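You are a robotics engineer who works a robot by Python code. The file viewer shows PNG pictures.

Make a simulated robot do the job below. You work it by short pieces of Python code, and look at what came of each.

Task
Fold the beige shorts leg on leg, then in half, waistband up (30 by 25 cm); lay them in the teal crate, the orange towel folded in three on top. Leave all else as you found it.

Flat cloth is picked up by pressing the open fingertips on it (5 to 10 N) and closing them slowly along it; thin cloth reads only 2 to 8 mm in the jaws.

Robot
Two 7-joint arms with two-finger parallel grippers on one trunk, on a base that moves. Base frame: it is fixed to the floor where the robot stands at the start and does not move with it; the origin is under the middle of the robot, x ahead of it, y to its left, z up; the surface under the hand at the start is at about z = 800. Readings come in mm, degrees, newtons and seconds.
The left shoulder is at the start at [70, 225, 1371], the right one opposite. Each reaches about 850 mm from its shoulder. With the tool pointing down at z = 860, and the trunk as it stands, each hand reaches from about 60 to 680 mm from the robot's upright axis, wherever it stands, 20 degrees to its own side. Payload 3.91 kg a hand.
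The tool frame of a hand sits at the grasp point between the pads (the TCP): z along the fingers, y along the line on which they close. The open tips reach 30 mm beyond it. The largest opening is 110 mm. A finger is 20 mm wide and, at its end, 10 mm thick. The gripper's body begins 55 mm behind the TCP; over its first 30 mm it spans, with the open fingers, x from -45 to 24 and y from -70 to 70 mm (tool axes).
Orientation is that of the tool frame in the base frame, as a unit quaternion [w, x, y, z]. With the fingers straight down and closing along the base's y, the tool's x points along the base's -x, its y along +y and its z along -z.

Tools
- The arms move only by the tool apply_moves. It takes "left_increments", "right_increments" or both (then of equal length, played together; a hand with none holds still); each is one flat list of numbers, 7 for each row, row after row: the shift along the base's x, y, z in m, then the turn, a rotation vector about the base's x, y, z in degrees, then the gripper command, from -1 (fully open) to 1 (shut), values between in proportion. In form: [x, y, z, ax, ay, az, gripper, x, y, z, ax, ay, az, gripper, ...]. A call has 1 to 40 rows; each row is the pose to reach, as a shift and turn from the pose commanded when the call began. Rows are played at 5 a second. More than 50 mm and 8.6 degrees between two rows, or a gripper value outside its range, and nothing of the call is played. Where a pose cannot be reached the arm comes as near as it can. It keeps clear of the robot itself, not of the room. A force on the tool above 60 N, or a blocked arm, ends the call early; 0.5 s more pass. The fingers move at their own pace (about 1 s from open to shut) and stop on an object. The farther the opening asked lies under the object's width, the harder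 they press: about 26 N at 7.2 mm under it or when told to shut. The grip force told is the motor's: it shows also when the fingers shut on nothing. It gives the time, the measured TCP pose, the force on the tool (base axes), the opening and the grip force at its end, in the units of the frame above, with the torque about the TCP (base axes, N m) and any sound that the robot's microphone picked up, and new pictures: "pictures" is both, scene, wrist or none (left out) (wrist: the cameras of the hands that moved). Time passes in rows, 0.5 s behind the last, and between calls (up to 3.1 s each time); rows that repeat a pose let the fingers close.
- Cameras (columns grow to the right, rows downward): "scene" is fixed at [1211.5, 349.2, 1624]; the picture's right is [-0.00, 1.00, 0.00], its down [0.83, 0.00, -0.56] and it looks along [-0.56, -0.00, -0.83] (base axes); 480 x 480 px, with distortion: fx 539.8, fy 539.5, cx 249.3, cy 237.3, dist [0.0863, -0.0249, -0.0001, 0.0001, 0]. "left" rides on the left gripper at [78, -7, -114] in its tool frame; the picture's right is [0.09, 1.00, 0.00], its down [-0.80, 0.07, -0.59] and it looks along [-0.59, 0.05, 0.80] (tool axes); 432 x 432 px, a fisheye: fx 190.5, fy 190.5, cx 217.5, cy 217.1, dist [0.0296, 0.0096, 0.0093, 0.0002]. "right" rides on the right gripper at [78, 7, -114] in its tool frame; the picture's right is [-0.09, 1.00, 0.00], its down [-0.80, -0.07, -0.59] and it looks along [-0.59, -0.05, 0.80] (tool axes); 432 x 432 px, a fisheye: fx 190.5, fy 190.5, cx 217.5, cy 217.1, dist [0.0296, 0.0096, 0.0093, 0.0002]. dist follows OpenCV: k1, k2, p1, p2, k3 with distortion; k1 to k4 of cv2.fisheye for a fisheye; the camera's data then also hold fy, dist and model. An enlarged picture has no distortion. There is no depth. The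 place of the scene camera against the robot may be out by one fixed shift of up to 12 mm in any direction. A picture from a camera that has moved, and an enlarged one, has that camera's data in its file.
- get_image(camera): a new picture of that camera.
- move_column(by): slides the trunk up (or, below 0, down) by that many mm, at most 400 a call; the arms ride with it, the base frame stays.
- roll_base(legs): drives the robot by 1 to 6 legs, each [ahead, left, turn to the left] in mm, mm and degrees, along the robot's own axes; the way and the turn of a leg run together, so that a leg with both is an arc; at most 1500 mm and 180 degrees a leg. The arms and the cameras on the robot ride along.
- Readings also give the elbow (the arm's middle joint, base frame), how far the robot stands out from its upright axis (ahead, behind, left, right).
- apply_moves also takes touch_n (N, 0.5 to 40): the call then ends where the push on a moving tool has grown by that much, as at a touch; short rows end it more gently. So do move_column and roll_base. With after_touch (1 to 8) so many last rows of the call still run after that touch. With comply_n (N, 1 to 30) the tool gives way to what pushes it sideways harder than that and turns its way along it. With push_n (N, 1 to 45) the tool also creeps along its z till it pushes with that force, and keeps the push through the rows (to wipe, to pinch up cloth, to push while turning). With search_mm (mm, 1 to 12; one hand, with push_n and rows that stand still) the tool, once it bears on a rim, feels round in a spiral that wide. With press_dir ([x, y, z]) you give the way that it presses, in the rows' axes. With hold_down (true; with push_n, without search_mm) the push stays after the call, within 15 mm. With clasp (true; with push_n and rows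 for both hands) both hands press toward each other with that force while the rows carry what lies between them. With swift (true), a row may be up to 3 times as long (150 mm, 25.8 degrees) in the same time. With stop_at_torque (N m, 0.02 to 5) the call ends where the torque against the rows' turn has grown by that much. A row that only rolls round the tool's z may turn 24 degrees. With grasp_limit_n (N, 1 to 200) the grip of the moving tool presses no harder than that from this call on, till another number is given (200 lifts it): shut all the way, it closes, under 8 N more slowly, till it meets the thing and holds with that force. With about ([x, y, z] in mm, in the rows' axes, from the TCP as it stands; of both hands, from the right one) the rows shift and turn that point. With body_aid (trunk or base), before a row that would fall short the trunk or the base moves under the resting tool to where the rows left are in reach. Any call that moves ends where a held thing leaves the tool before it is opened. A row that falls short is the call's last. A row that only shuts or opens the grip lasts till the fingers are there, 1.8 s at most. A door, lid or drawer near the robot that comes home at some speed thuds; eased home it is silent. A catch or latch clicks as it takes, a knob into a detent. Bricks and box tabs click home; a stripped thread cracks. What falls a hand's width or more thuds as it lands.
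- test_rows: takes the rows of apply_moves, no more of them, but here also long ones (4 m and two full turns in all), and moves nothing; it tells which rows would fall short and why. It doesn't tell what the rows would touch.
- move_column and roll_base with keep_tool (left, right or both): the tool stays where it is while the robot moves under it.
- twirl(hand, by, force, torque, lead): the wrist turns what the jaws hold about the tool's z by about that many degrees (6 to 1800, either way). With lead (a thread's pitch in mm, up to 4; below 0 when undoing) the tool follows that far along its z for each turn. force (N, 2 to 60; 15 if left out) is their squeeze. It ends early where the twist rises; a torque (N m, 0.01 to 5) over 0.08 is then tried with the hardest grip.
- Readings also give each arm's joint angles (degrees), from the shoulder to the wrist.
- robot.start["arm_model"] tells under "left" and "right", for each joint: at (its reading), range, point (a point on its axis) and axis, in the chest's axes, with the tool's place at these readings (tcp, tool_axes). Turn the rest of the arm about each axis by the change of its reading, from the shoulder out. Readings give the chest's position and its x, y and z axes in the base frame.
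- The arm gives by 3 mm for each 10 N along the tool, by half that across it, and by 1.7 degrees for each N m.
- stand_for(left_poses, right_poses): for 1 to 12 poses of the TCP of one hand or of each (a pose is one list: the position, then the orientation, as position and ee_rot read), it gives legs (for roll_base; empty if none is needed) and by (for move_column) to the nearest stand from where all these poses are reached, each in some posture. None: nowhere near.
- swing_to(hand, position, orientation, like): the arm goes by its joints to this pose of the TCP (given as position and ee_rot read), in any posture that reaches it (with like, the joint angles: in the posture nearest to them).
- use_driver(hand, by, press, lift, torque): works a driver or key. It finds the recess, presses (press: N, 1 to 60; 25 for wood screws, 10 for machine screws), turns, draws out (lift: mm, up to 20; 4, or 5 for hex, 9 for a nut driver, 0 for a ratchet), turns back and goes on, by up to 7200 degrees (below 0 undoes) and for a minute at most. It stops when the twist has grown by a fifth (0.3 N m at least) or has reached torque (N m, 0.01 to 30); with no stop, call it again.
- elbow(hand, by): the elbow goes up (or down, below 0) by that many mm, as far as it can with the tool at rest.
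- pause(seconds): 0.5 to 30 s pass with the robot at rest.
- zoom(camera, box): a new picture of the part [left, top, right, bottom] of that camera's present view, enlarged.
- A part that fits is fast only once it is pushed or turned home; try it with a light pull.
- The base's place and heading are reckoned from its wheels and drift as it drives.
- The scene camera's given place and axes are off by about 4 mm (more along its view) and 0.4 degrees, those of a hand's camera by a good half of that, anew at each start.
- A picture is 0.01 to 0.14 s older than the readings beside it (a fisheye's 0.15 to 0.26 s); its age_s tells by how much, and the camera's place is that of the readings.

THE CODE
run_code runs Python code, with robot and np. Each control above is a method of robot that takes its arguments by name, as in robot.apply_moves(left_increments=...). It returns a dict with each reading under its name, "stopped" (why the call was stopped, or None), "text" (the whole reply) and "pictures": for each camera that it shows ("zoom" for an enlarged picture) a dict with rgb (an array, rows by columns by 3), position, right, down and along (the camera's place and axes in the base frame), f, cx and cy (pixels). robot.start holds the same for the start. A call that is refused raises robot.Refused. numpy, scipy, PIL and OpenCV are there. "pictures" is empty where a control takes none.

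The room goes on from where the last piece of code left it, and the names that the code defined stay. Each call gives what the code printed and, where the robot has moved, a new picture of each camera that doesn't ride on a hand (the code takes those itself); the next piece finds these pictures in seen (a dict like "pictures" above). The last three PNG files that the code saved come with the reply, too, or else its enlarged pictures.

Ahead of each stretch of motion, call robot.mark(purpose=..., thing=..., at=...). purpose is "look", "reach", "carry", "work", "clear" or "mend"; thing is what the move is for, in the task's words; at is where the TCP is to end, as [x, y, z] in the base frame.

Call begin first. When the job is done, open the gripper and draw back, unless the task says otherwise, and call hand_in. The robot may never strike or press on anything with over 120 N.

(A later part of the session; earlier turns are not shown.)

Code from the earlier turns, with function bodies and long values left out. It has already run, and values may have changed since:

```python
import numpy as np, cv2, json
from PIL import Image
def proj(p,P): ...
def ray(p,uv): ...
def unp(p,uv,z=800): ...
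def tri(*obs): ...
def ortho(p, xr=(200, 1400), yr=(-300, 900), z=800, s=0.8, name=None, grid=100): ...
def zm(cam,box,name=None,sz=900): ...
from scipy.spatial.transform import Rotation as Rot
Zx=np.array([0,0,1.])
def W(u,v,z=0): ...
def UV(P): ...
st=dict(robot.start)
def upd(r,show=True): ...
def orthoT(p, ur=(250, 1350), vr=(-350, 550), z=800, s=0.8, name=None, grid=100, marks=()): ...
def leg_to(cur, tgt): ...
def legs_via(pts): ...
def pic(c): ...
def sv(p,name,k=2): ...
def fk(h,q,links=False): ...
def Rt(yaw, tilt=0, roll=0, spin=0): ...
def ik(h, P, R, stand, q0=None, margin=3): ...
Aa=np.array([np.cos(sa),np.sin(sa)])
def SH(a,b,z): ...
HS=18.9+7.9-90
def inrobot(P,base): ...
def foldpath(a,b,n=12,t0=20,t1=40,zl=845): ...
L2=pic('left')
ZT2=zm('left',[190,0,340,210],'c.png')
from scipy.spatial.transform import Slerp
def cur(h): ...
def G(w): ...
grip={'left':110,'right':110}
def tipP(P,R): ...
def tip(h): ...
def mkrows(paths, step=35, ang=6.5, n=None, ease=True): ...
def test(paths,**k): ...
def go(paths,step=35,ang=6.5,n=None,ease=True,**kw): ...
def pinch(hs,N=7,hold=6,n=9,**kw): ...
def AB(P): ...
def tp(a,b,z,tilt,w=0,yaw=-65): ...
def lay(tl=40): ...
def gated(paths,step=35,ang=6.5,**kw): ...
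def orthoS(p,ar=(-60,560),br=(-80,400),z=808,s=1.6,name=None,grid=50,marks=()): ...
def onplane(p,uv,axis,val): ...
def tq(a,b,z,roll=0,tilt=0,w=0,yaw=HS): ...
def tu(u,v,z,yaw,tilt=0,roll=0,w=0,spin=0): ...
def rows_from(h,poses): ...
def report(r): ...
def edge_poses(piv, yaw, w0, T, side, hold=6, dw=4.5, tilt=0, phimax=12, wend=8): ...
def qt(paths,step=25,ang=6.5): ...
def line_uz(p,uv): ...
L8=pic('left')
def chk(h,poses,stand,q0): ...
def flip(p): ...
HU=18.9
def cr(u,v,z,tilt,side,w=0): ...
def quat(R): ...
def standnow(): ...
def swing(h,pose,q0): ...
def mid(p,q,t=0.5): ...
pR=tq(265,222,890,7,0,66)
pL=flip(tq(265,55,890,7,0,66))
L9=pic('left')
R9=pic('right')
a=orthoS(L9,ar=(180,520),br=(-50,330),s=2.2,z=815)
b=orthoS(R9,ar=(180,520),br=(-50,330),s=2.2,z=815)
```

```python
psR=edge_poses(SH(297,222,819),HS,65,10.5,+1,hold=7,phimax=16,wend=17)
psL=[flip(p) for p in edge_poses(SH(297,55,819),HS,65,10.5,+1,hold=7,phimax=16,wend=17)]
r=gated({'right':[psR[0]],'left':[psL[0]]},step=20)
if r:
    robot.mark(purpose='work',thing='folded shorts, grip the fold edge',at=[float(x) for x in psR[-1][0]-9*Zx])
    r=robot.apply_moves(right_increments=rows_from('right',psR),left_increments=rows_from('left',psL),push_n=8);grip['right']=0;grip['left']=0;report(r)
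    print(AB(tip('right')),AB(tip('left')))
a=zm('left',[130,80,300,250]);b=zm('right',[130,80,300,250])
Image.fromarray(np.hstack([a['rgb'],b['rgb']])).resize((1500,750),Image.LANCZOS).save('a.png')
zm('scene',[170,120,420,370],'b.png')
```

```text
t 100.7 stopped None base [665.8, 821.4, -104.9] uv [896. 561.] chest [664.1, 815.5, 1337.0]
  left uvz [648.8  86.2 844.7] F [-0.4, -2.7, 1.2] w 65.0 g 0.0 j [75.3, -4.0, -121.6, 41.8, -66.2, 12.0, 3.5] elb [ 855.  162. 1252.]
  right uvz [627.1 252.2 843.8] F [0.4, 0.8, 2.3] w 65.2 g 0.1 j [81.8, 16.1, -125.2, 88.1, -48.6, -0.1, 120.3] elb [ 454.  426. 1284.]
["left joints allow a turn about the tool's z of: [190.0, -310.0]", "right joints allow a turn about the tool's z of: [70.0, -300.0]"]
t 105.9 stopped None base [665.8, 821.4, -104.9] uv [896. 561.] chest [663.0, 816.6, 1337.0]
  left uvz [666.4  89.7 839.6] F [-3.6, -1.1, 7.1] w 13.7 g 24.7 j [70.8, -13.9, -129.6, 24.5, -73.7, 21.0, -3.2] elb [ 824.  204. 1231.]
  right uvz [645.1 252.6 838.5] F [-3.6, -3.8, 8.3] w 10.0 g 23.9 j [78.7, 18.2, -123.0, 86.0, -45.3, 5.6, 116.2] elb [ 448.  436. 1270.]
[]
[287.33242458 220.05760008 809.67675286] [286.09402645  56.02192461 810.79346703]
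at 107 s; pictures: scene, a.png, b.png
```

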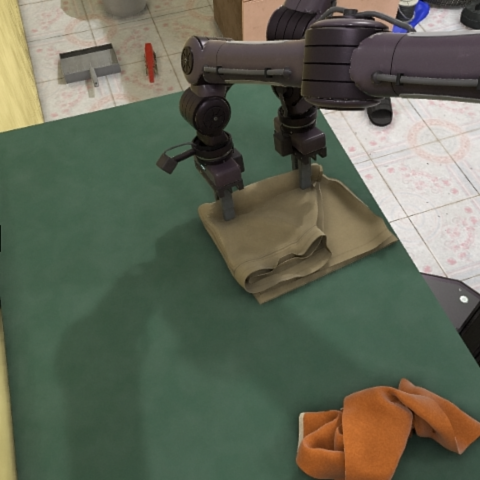

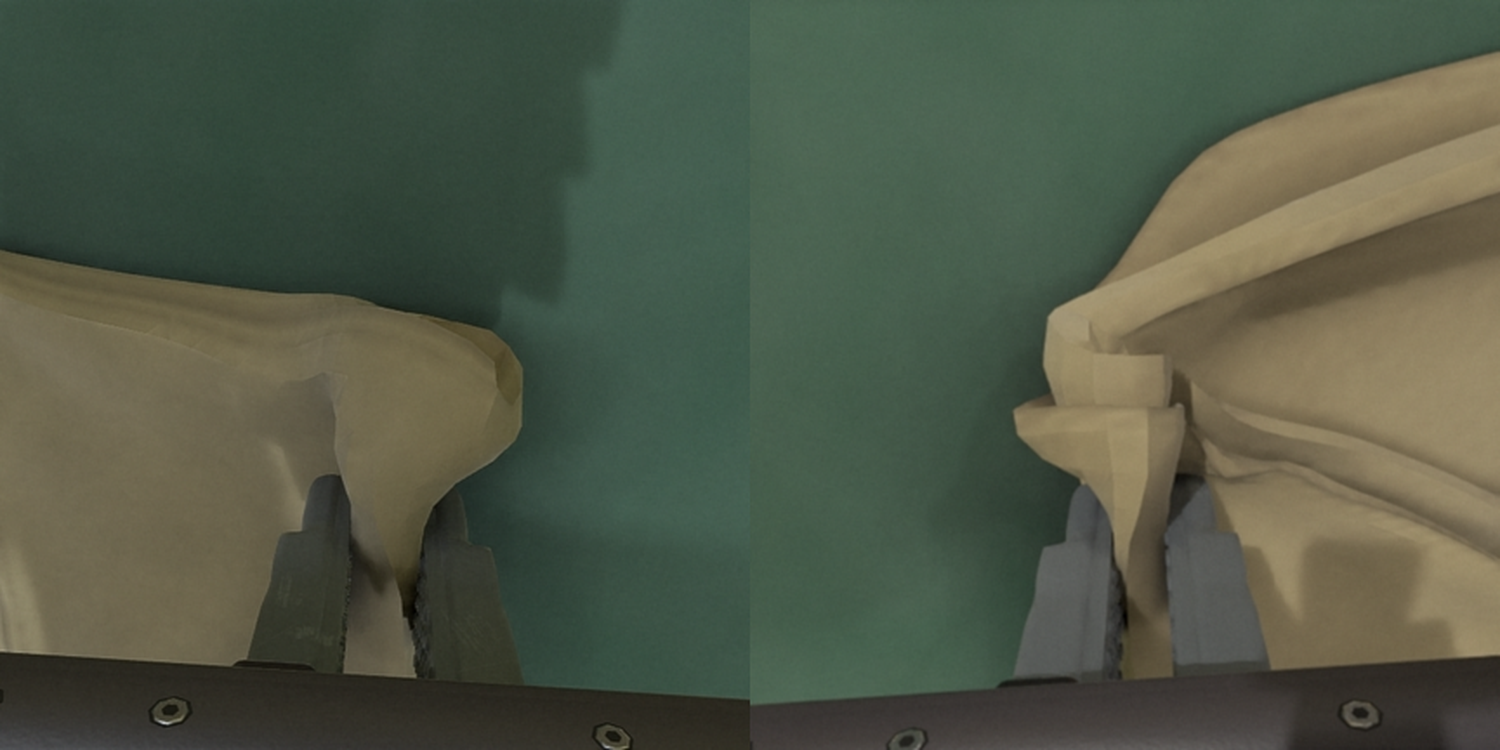

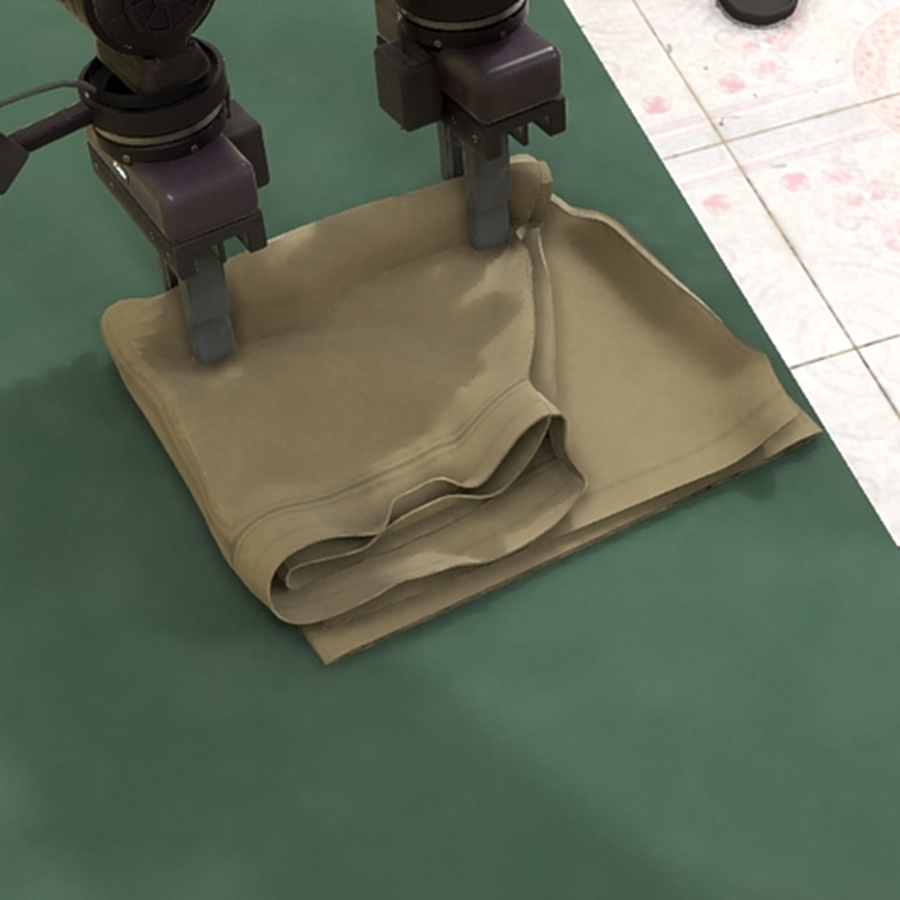

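```python
robot.mark(purpose='carry',thing='folded shorts to the teal crate',at=[float(x) for x in W(1520,423,845)])
r=gated({'right':[tq(292,220,850,13),tq(320,220,925,5),tq(365,220,990,0)],'left':[flip(tq(292,56,850,13)),flip(tq(320,56,925,5)),flip(tq(365,56,990,0))]},step=22)
if r: upd(robot.move_column(by=105))
print(AB(tip('right')),AB(tip('left')),st['trunk travel left (down, up)'])
zm('scene',[150,20,450,320],'b.png')
Image.fromarray(np.hstack([pic('left')['rgb'],pic('right')['rgb']])).resize((1600,800),Image.LANCZOS).save('a.png')
```

```text
t 109.8 stopped None base [665.8, 821.4, -104.8] uv [896. 561.] chest [666.8, 816.0, 1338.4]
  left uvz [ 758.9  101.6 1017.1] F [0.1, 1.1, -3.5] w 11.9 g 20.4 j [99.8, 34.4, -113.1, 103.7, -71.0, 3.6, 20.0] elb [1031.   80. 1375.]
  right uvz [ 734.8  265.3 1016.7] F [-0.3, -0.6, 0.0] w 9.1 g 21.2 j [97.8, 6.5, -107.9, 110.3, -71.5, 1.4, 151.1] elb [ 492.  388. 1374.]
["left joints allow a turn about the tool's z of: [200.0, -150.0]", "right joints allow a turn about the tool's z of: [20.0, -280.0]"]
t 111.7 stopped None base [665.8, 821.4, -104.9] uv [896. 561.] chest [666.0, 814.6, 1442.9]
  left uvz [ 757.8  100.7 1121.1] F [-1.7, 0.4, -3.1] w 11.9 g 19.4 j [100.1, 34.2, -113.6, 103.7, -70.7, 3.9, 20.1] elb [1031.   80. 1481.]
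  right uvz [ 733.4  264.3 1120.8] F [0.6, -0.6, -0.7] w 9.1 g 21.4 j [98.0, 6.5, -108.1, 110.4, -71.2, 1.6, 151.0] elb [ 492.  388. 1479.]
[ 368.12564184  219.91755949 1090.80029966] [ 369.76654485   54.45348429 1091.10012007] [-938.0, 2.0]
at 112 s; pictures: scene, b.png, a.png
```

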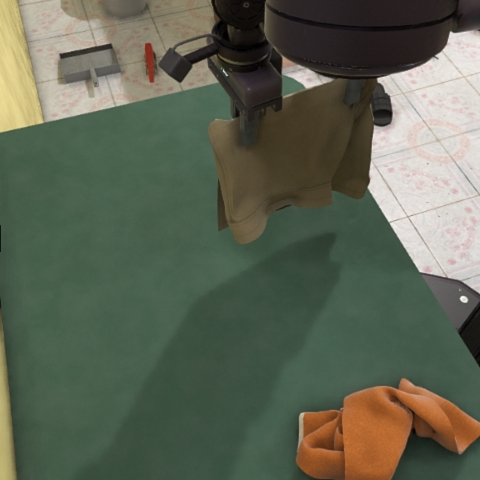

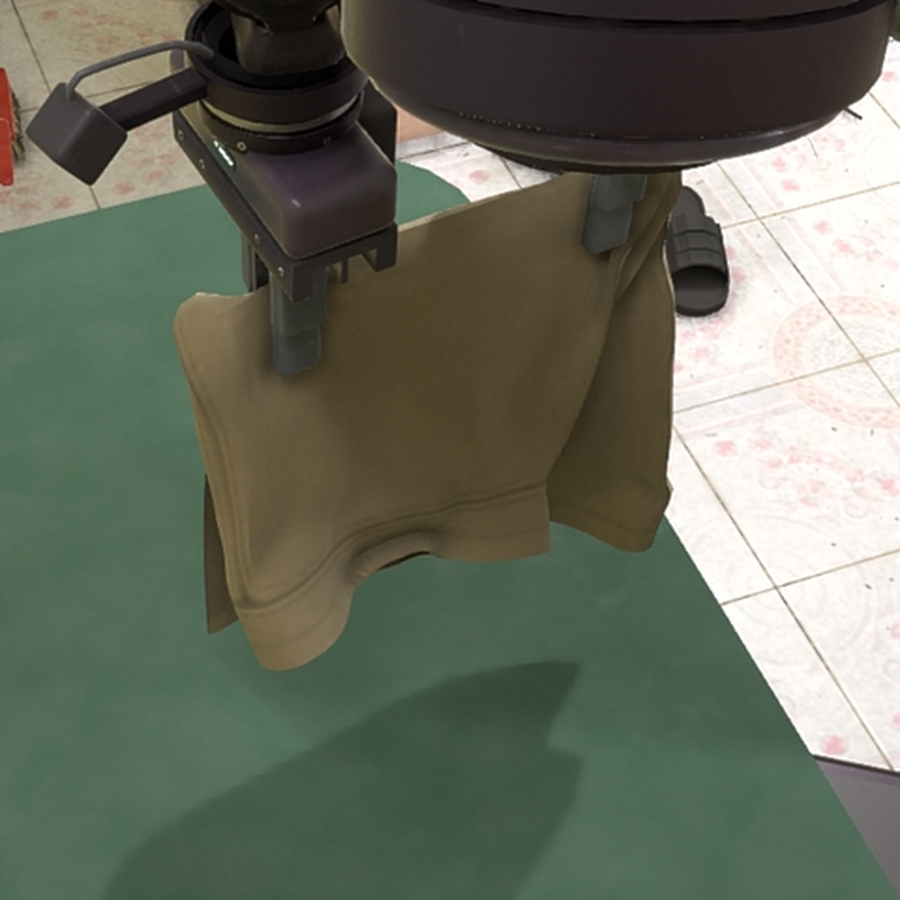

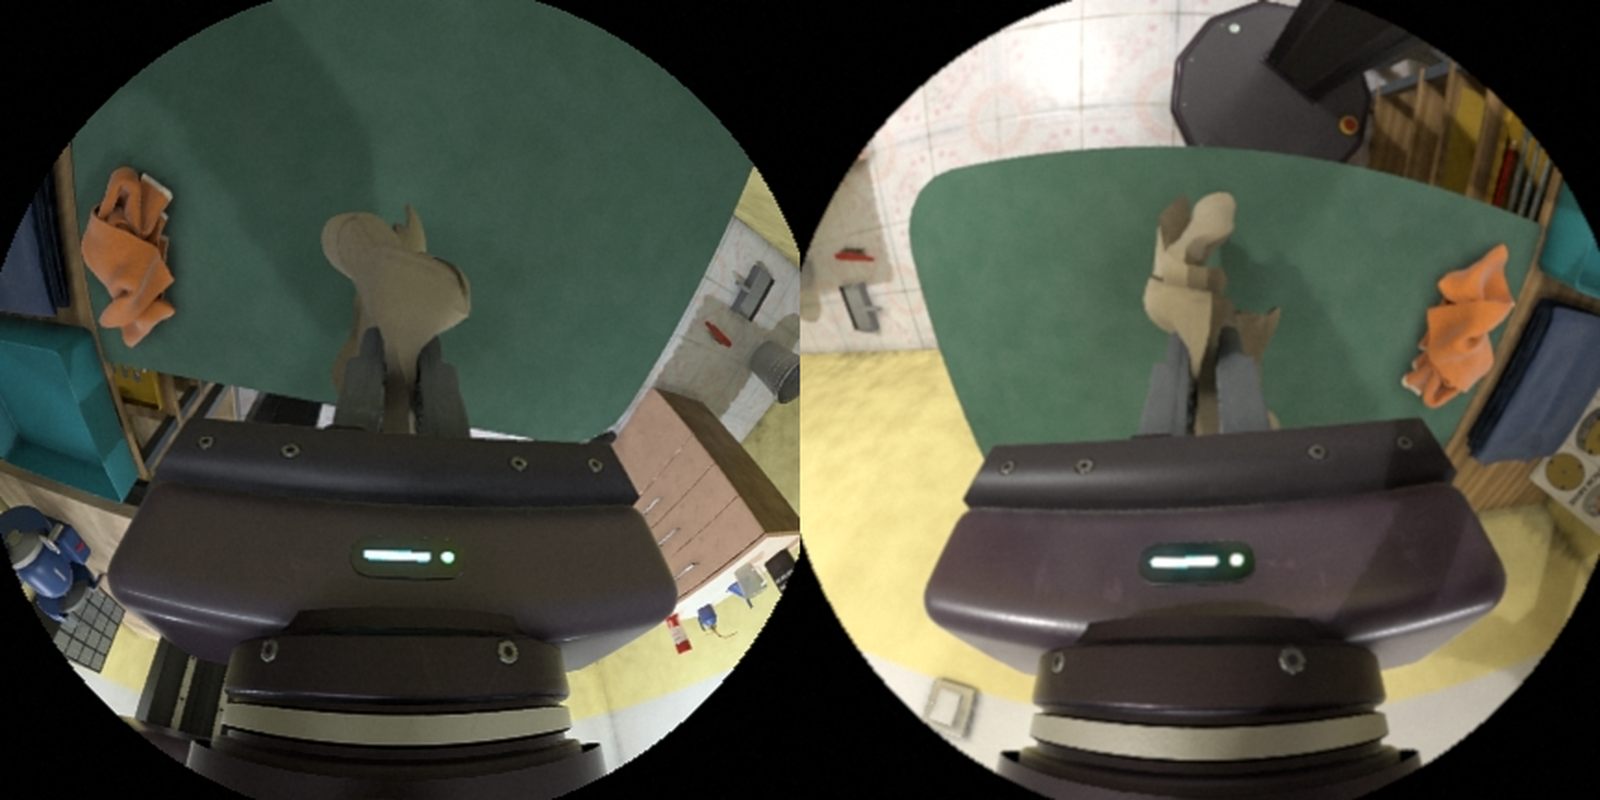

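```python
Sx=seen['scene']
def onA(p,uv,a):
    d=ray(p,uv);n=W(Aa[0],Aa[1]);t=((SH(a,0,0)-p['position'])@n)/(d@n);return AB(p['position']+t*d).round()
print([onA(Sx,(150+x/3,20+y/3),a) for x,y,a in [(210,632,355),(645,552,365),(275,670,390)]])
def RB(x,y,z,base=None):
    b=base or st['robot x, y, heading'];h=np.radians(b[2]);return np.array([b[0]+x*np.cos(h)-y*np.sin(h),b[1]+x*np.sin(h)+y*np.cos(h),z])
def rp(x,y,z,tilt=0,spin=0,w=0,roll=0,yaw=0):
    R=Rt(st['robot x, y, heading'][2]+yaw,tilt,roll,spin);return (tipP(RB(x,y,z),R),R,w)
def pairp(x,z,tilt,y0=0,d=82.5,w=0): return {'left':rp(x,y0+d,z,tilt,-90,w),'right':rp(x,y0-d,z,tilt,90,w)}
def pairs(lst): return {h:[p[h] for p in lst] for h in('left','right')}
def rotpair(ang,shift,tilt_ax=None):
    c=(tip('left')+tip('right'))/2;Rz=Rot.from_euler('z',ang,degrees=True).as_matrix();o={}
    for h in('left','right'):
        P,R=cur(h);o[h]=(c+Rz@(P-c)+shift,Rz@R,grip[h])
    return o
c0=(tip('left')+tip('right'))/2;c1=RB(390,0,1130)
carry=[rotpair(48.3*t,(c1-c0)*t) for t in(0.33,0.66)]+[pairp(390,1130,0)]
print(qt(pairs(carry),30,6.5))
for tl in(0,-10,10):
    print(tl,qt(pairs(carry+[pairp(350,1105,0),pairp(390,1080,0),pairp(460,1020,tl/2),pairp(525,955,tl),pairp(570,920,tl)]),45,9))
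```

```text
[array([355.,  14., 870.]), array([365., 318., 778.]), array([390.,  37., 863.])]
OK
0 OK
-10 left hand would fall short: row 16 (row 16: the arm would meet the other arm; short by 16.0 mm and 0.0 degrees; another posture of the arm reaches the last pose; with bod
10 OK
at 115 s; pictures: scene
```

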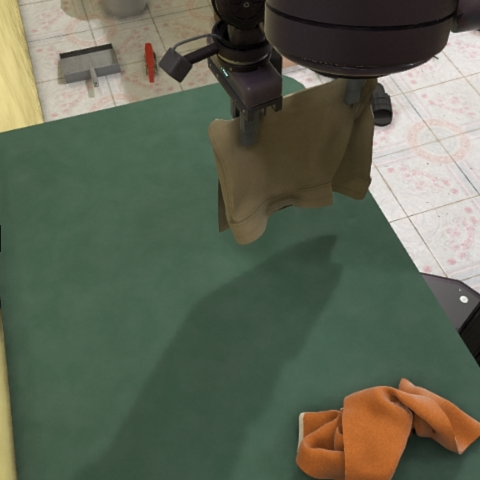

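```python
c1=RB(390,0,1150)
carry=[rotpair(48.3*t,(c1-c0)*t) for t in(0.33,0.66)]+[pairp(390,1150,5)]
r=gated(pairs(carry),25,5.5)
if r:
    upd(robot.roll_base(legs=legs_via([(950,512,HU)])))
    print(UV(tip('left')),UV(tip('right')))
    LA=pic('left');RA=pic('right')
    Image.fromarray(np.hstack([LA['rgb'],RA['rgb']])).resize((1600,800),Image.LANCZOS).save('a.png')
    a=orthoT(LA,ur=(1150,1800),vr=(200,820),z=885,s=1.2,grid=50);b=orthoT(RA,ur=(1150,1800),vr=(200,820),z=885,s=1.2,grid=50)
    Image.fromarray(np.hstack([a,b])).save('b.png')
```

```text
t 117.6 stopped None base [665.8, 821.4, -104.9] uv [896. 561.] chest [664.2, 816.6, 1442.9]
  left uvz [ 748.8  194.8 1181.5] F [-1.7, -1.6, -3.4] w 11.4 g 18.8 j [112.0, 28.5, -112.3, 122.7, -70.1, 4.9, 91.9] elb [1008.   96. 1538.]
  right uvz [ 610.9  287.2 1181.2] F [0.8, -1.5, 0.9] w 8.5 g 19.9 j [112.4, 28.6, -112.8, 122.8, -70.1, 5.1, 92.3] elb [ 423.  487. 1540.]
["left joints allow a turn about the tool's z of: [280.0, -80.0]", "right joints allow a turn about the tool's z of: [80.0, -270.0]"]
t 123.4 stopped None base [734.0, 791.9, 18.4] uv [951. 511.] chest [738.9, 794.7, 1442.9]
  left uvz [1338.3  590.1 1181.5] F [0.7, -0.6, -3.0] w 10.8 g 17.0 j [112.0, 28.5, -112.3, 122.8, -70.1, 4.9, 91.9] elb [1279.  861. 1538.]
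  right uvz [1336.6  424.6 1180.9] F [-0.6, 1.8, -0.6] w 8.0 g 18.5 j [112.3, 28.6, -112.8, 122.9, -70.1, 5.1, 92.4] elb [1272.  158. 1539.]
[1340.90202832  589.96403195 1151.61317719] [1339.17468669  424.54095906 1151.00982314]
at 123 s; pictures: scene, a.png, b.png
```

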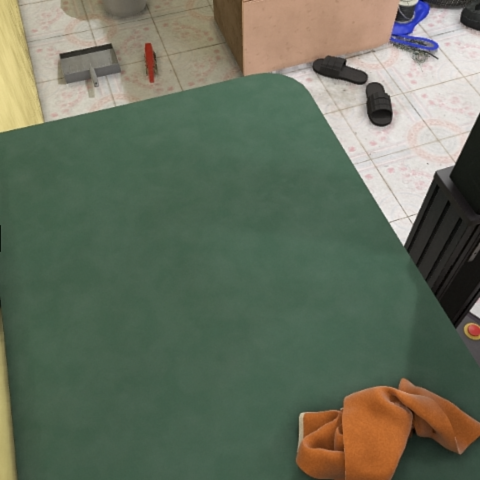

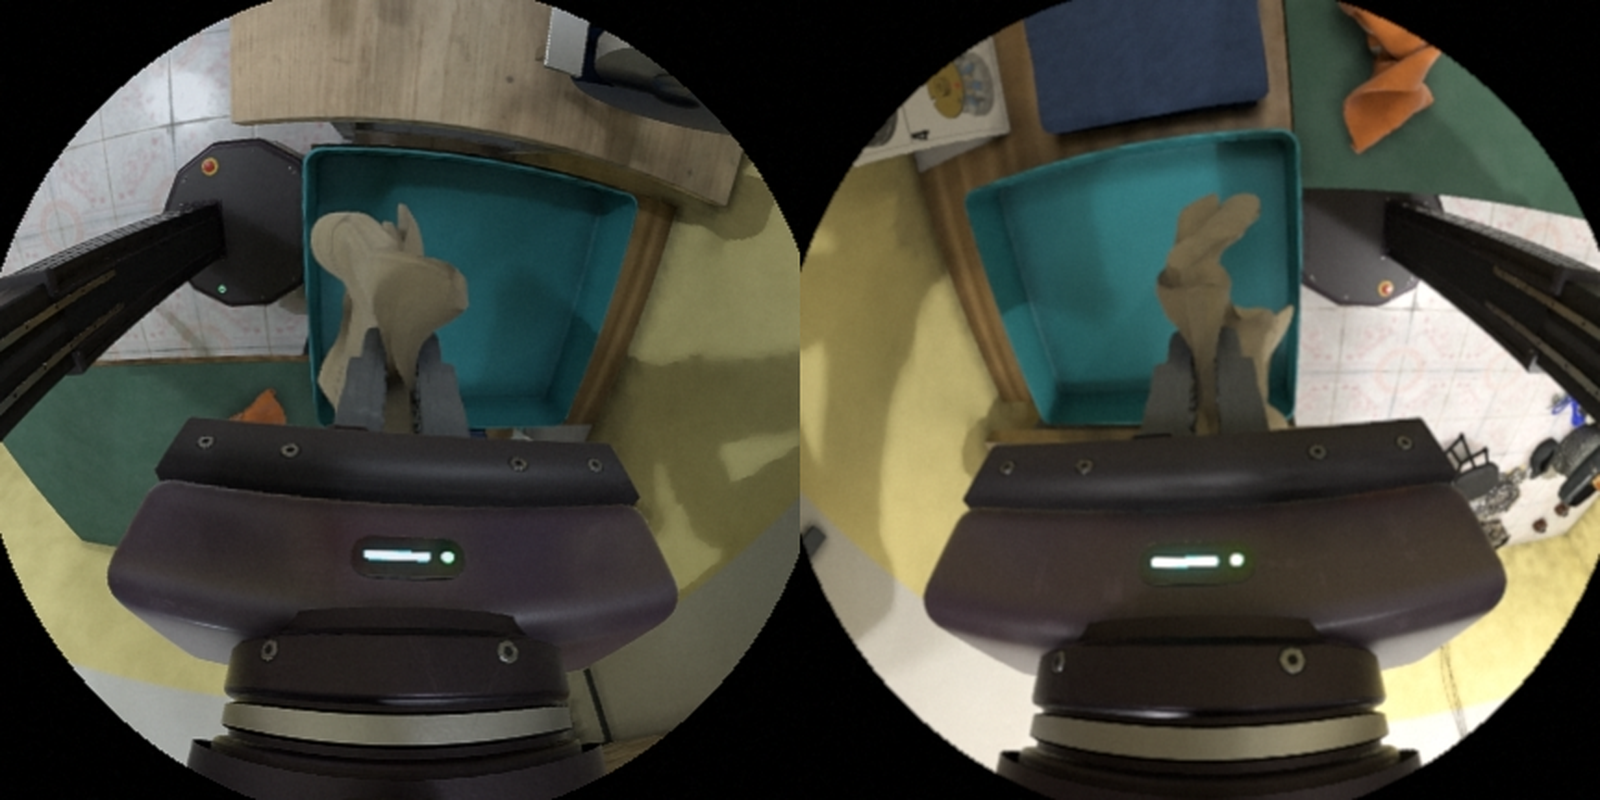

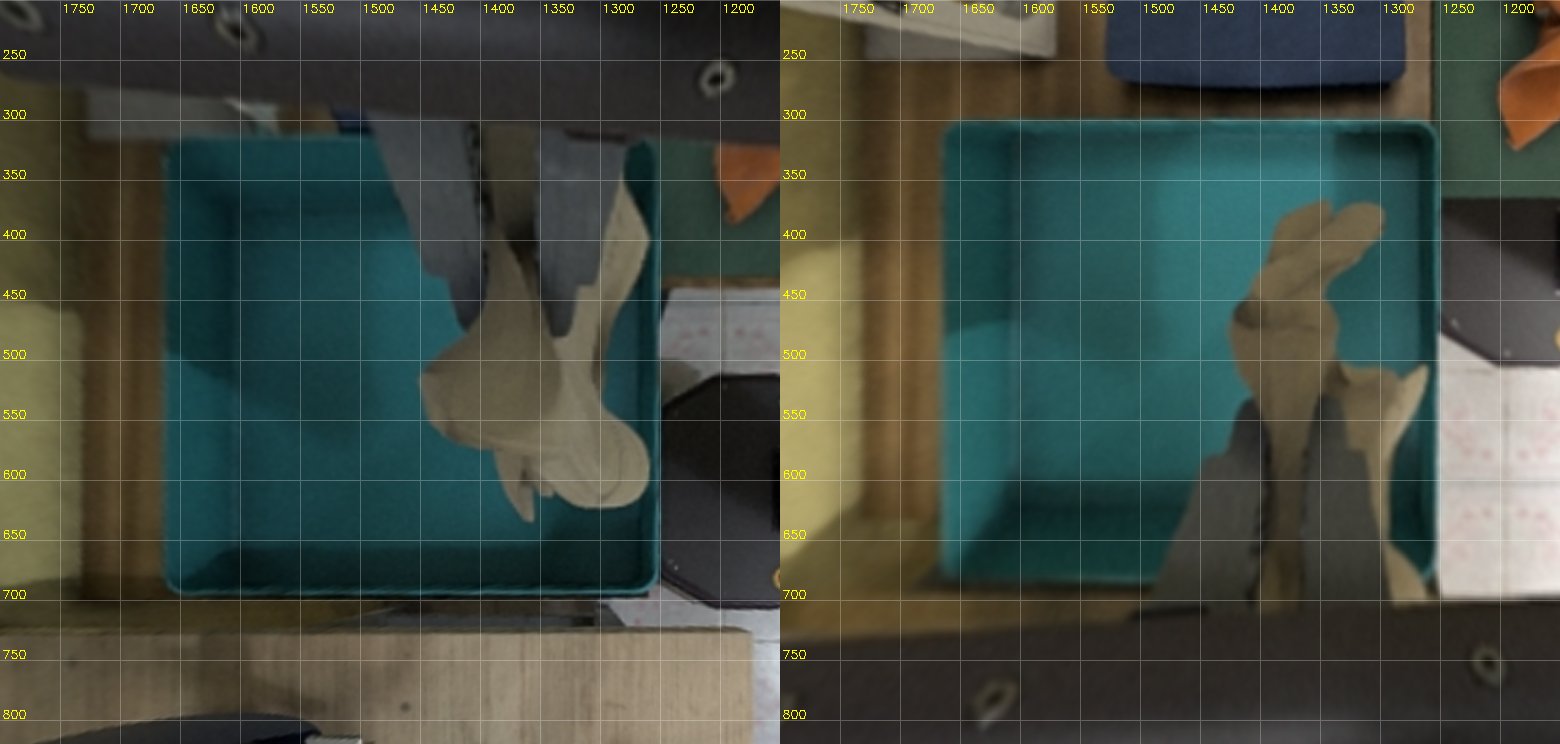

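```python
def pu(u,z,tilt,vc=514,d=82.5,w=0): return {'left':tu(u,vc+d,z,HU,tilt,0,w,-90),'right':tu(u,vc-d,z,HU,tilt,0,w,90)}
upd(robot.move_column(by=-120))
dr=[pu(1345,1015,5),pu(1378,985,5),pu(1440,927,4),pu(1503,864,2),pu(1545,824,0)]
r=gated(pairs(dr),20,6)
LA=pic('left');RA=pic('right')
Image.fromarray(np.hstack([LA['rgb'],RA['rgb']])).resize((1600,800),Image.LANCZOS).save('a.png')
a=orthoT(LA,ur=(1200,1720),vr=(270,730),z=815,s=1.5,grid=50);b=orthoT(RA,ur=(1200,1720),vr=(270,730),z=815,s=1.5,grid=50)
Image.fromarray(np.hstack([a,b])).save('b.png')
```

```text
t 125.5 stopped None base [734.0, 791.9, 18.4] uv [951. 511.] chest [737.9, 794.6, 1323.1]
  left uvz [1338.2  590.1 1062.7] F [2.3, -2.2, -2.5] w 10.8 g 17.7 j [111.9, 28.5, -112.0, 122.6, -70.4, 4.9, 91.8] elb [1279.  862. 1418.]
  right uvz [1336.6  424.6 1061.3] F [-0.1, 2.1, 1.0] w 8.0 g 18.5 j [112.2, 28.6, -112.7, 122.7, -70.2, 5.0, 92.2] elb [1272.  158. 1419.]
t 129.9 stopped None base [734.0, 791.9, 18.4] uv [951. 511.] chest [739.3, 795.2, 1323.4]
  left uvz [1545.5  596.3  853.7] F [-1.2, -0.9, 0.8] w 10.9 g 17.1 j [79.7, 0.7, -125.6, 41.4, -56.9, 17.9, 49.9] elb [1316.  722. 1258.]
  right uvz [1545.9  432.9  853.9] F [-1.0, 0.0, 3.3] w 8.2 g 18.9 j [78.4, -2.4, -124.8, 36.9, -58.3, 18.7, 48.0] elb [1309.  313. 1252.]
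["left joints allow a turn about the tool's z of: [240.0, -270.0]", "right joints allow a turn about the tool's z of: [270.0, -240.0]"]
at 130 s; pictures: scene, a.png, b.png
```

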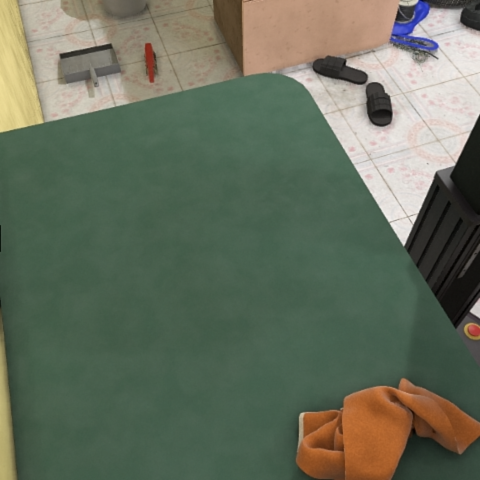

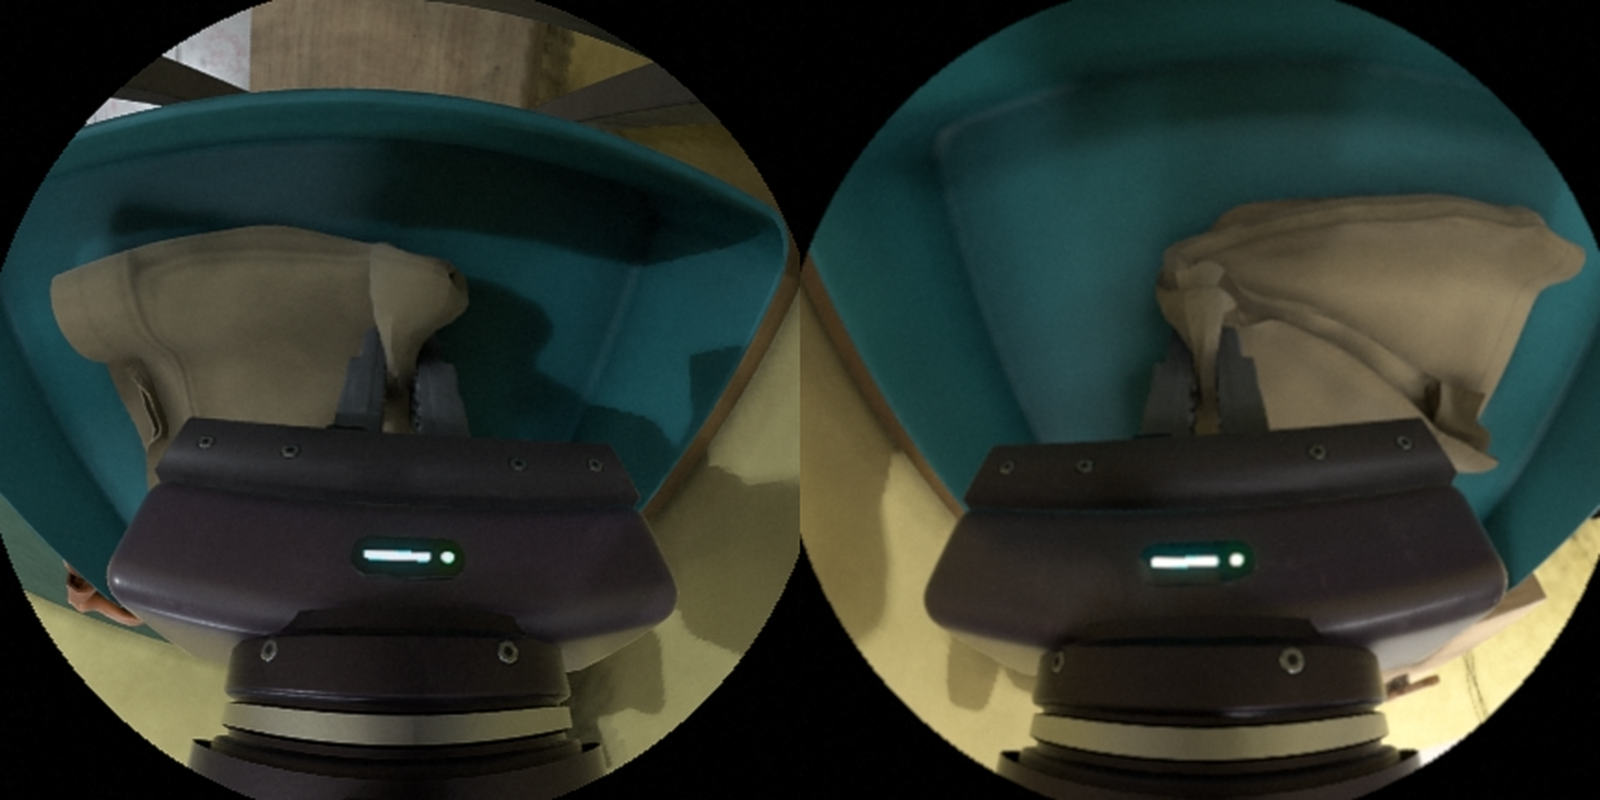

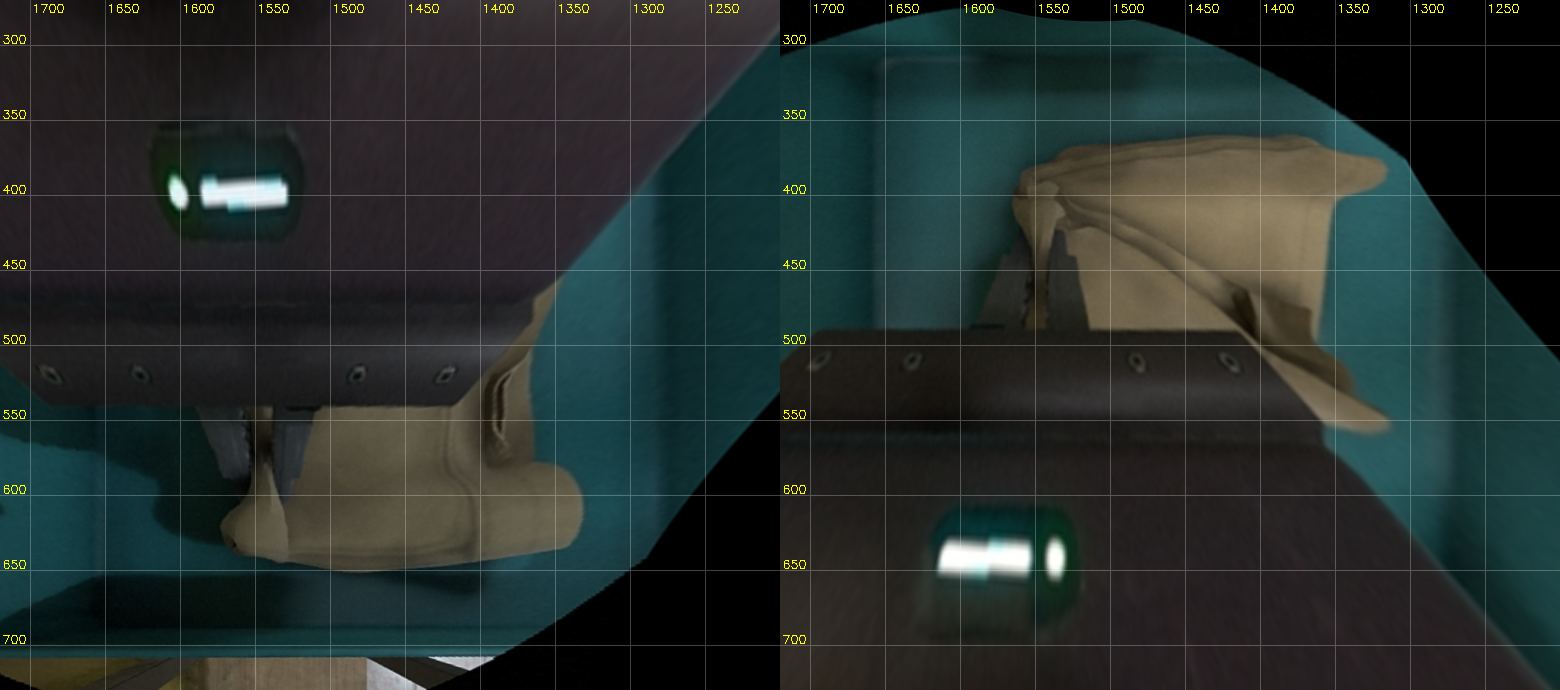

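```python
robot.mark(purpose='clear',thing='folded shorts in the crate',at=[float(x) for x in W(1470,432,1030)])
ps=[pu(1549,824,1,w=30),pu(1585,830,8,w=40),pu(1585,880,10,w=50),pu(1480,1000,5,d=100,w=60)]
r=gated(pairs(ps),24,6)
LB=pic('left');RB_=pic('right')
Image.fromarray(np.hstack([LB['rgb'],RB_['rgb']])).resize((1600,800),Image.LANCZOS).save('a.png')
a=orthoT(LB,ur=(1200,1720),vr=(270,730),z=820,s=1.5,grid=50);b=orthoT(RB_,ur=(1200,1720),vr=(270,730),z=820,s=1.5,grid=50)
Image.fromarray(np.hstack([a,b])).save('b.png')
```

```text
t 133.6 stopped None base [734.0, 791.9, 18.4] uv [951. 511.] chest [739.3, 795.2, 1322.4]
  left uvz [1476.8  614.7 1028.6] F [0.5, 0.6, 1.3] w 60.1 g 0.1 j [103.5, 24.7, -114.3, 91.4, -69.2, 7.3, 67.1] elb [1298.  843. 1380.]
  right uvz [1476.5  413.2 1029.2] F [2.1, 0.7, 1.6] w 60.1 g 0.1 j [101.9, 23.1, -111.8, 90.0, -71.0, 5.8, 66.0] elb [1296.  184. 1373.]
["left joints allow a turn about the tool's z of: [250.0, -110.0]", "right joints allow a turn about the tool's z of: [110.0, -250.0]"]
at 134 s; pictures: scene, a.png, b.png
```

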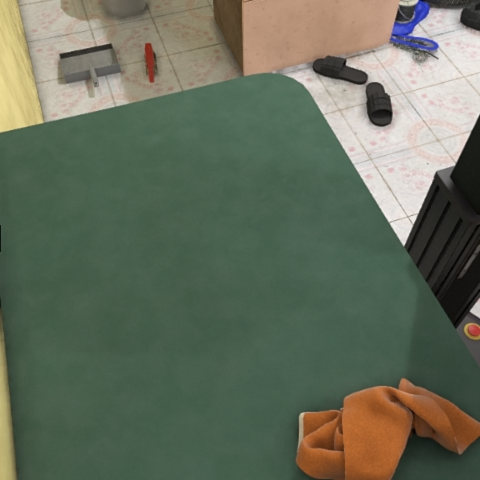

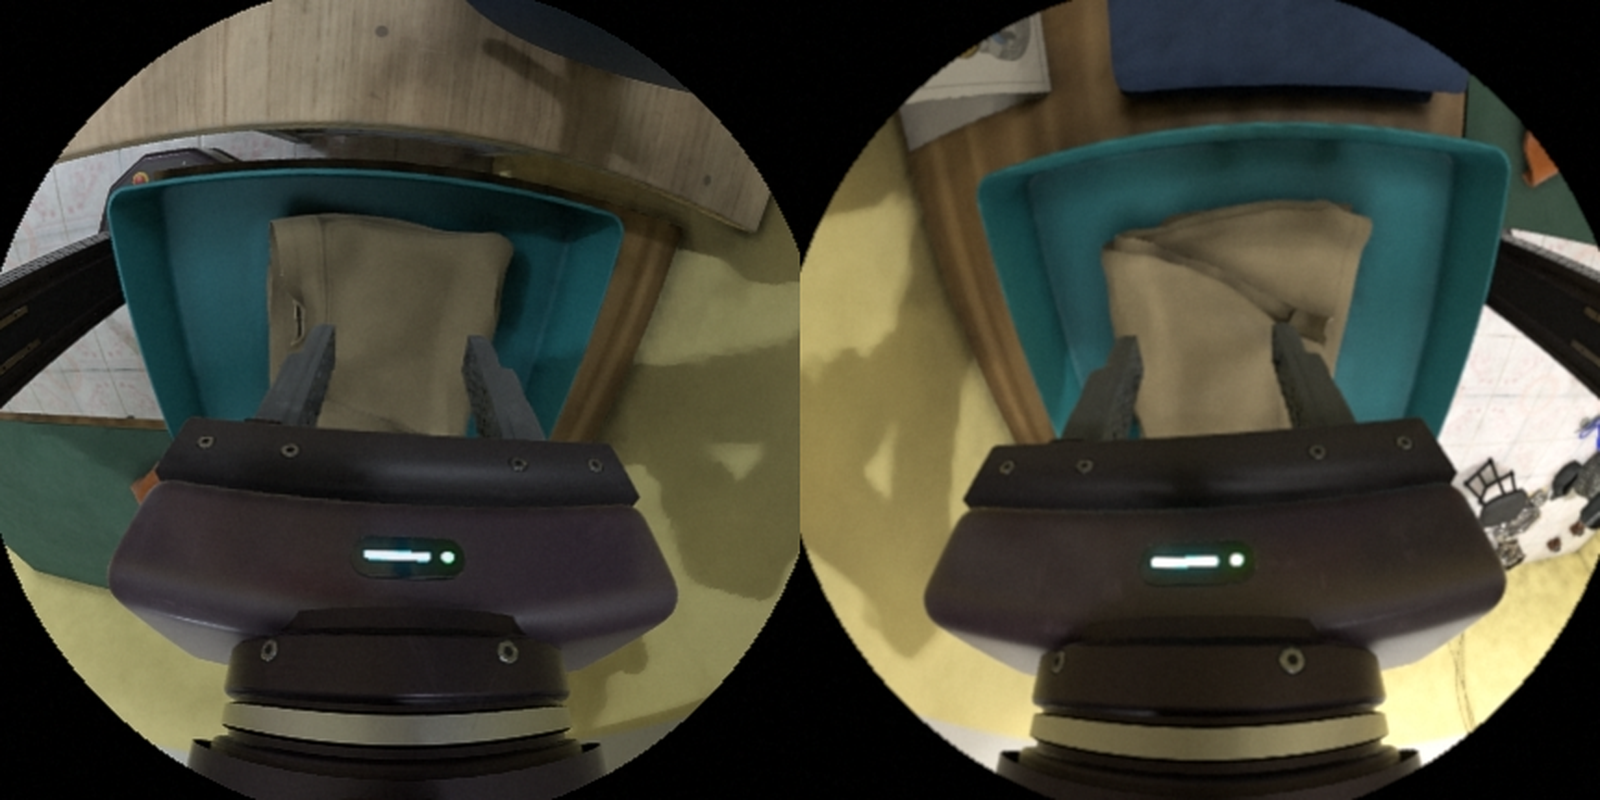

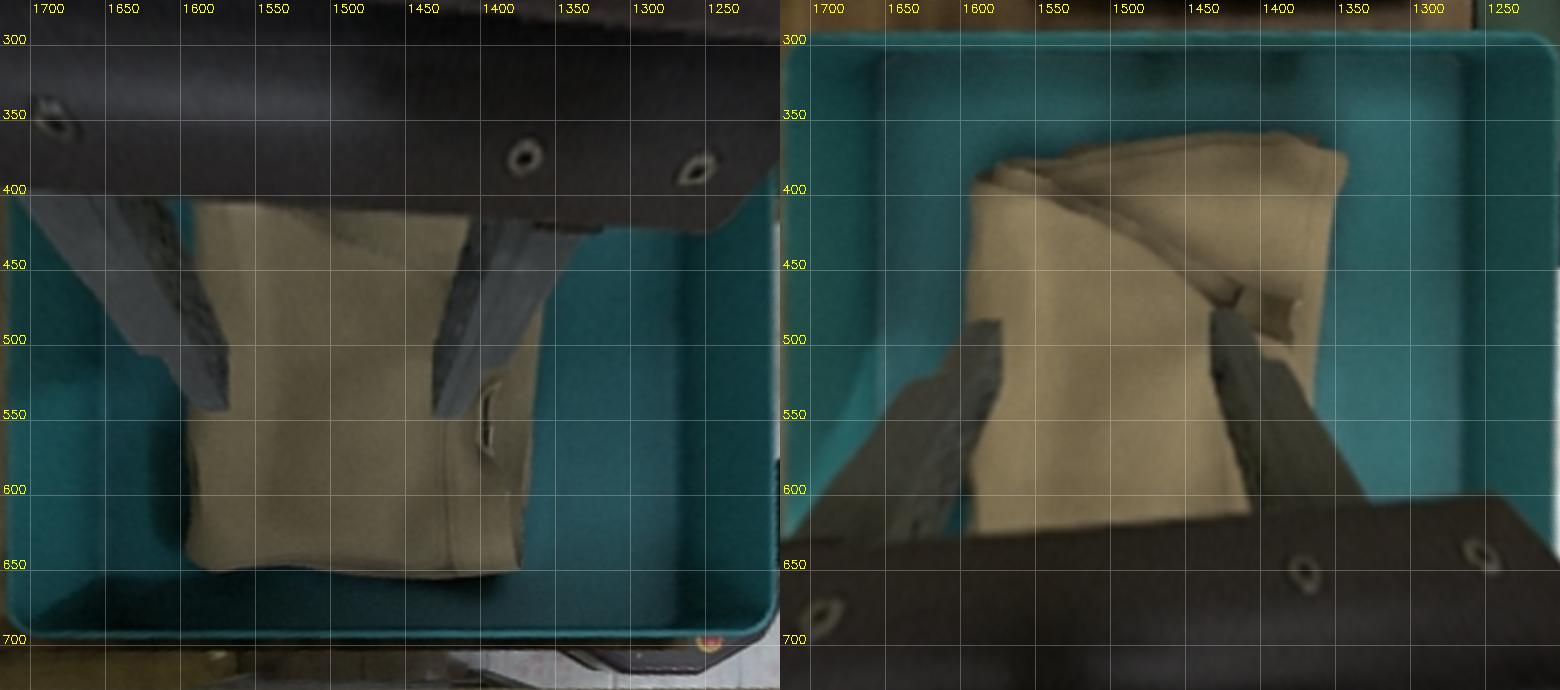

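```python
zm('left',[130,100,290,240],'a.png')
ZTa=zm('scene',[290,370,400,480]);ZTb=zm('scene',[380,370,480,470])
Image.fromarray(np.hstack([ZTa['rgb'],ZTb['rgb']])).resize((1600,800),Image.LANCZOS).save('b.png')
ims=[orthoT(p,ur=(1020,1250),vr=(10,360),z=815,s=2.4,grid=50) for p in (L2,L8,ZT2)]
Image.fromarray(np.hstack(ims)).save('c.png')
```

```text
at 134 s; pictures: a.png, b.png, c.png
```

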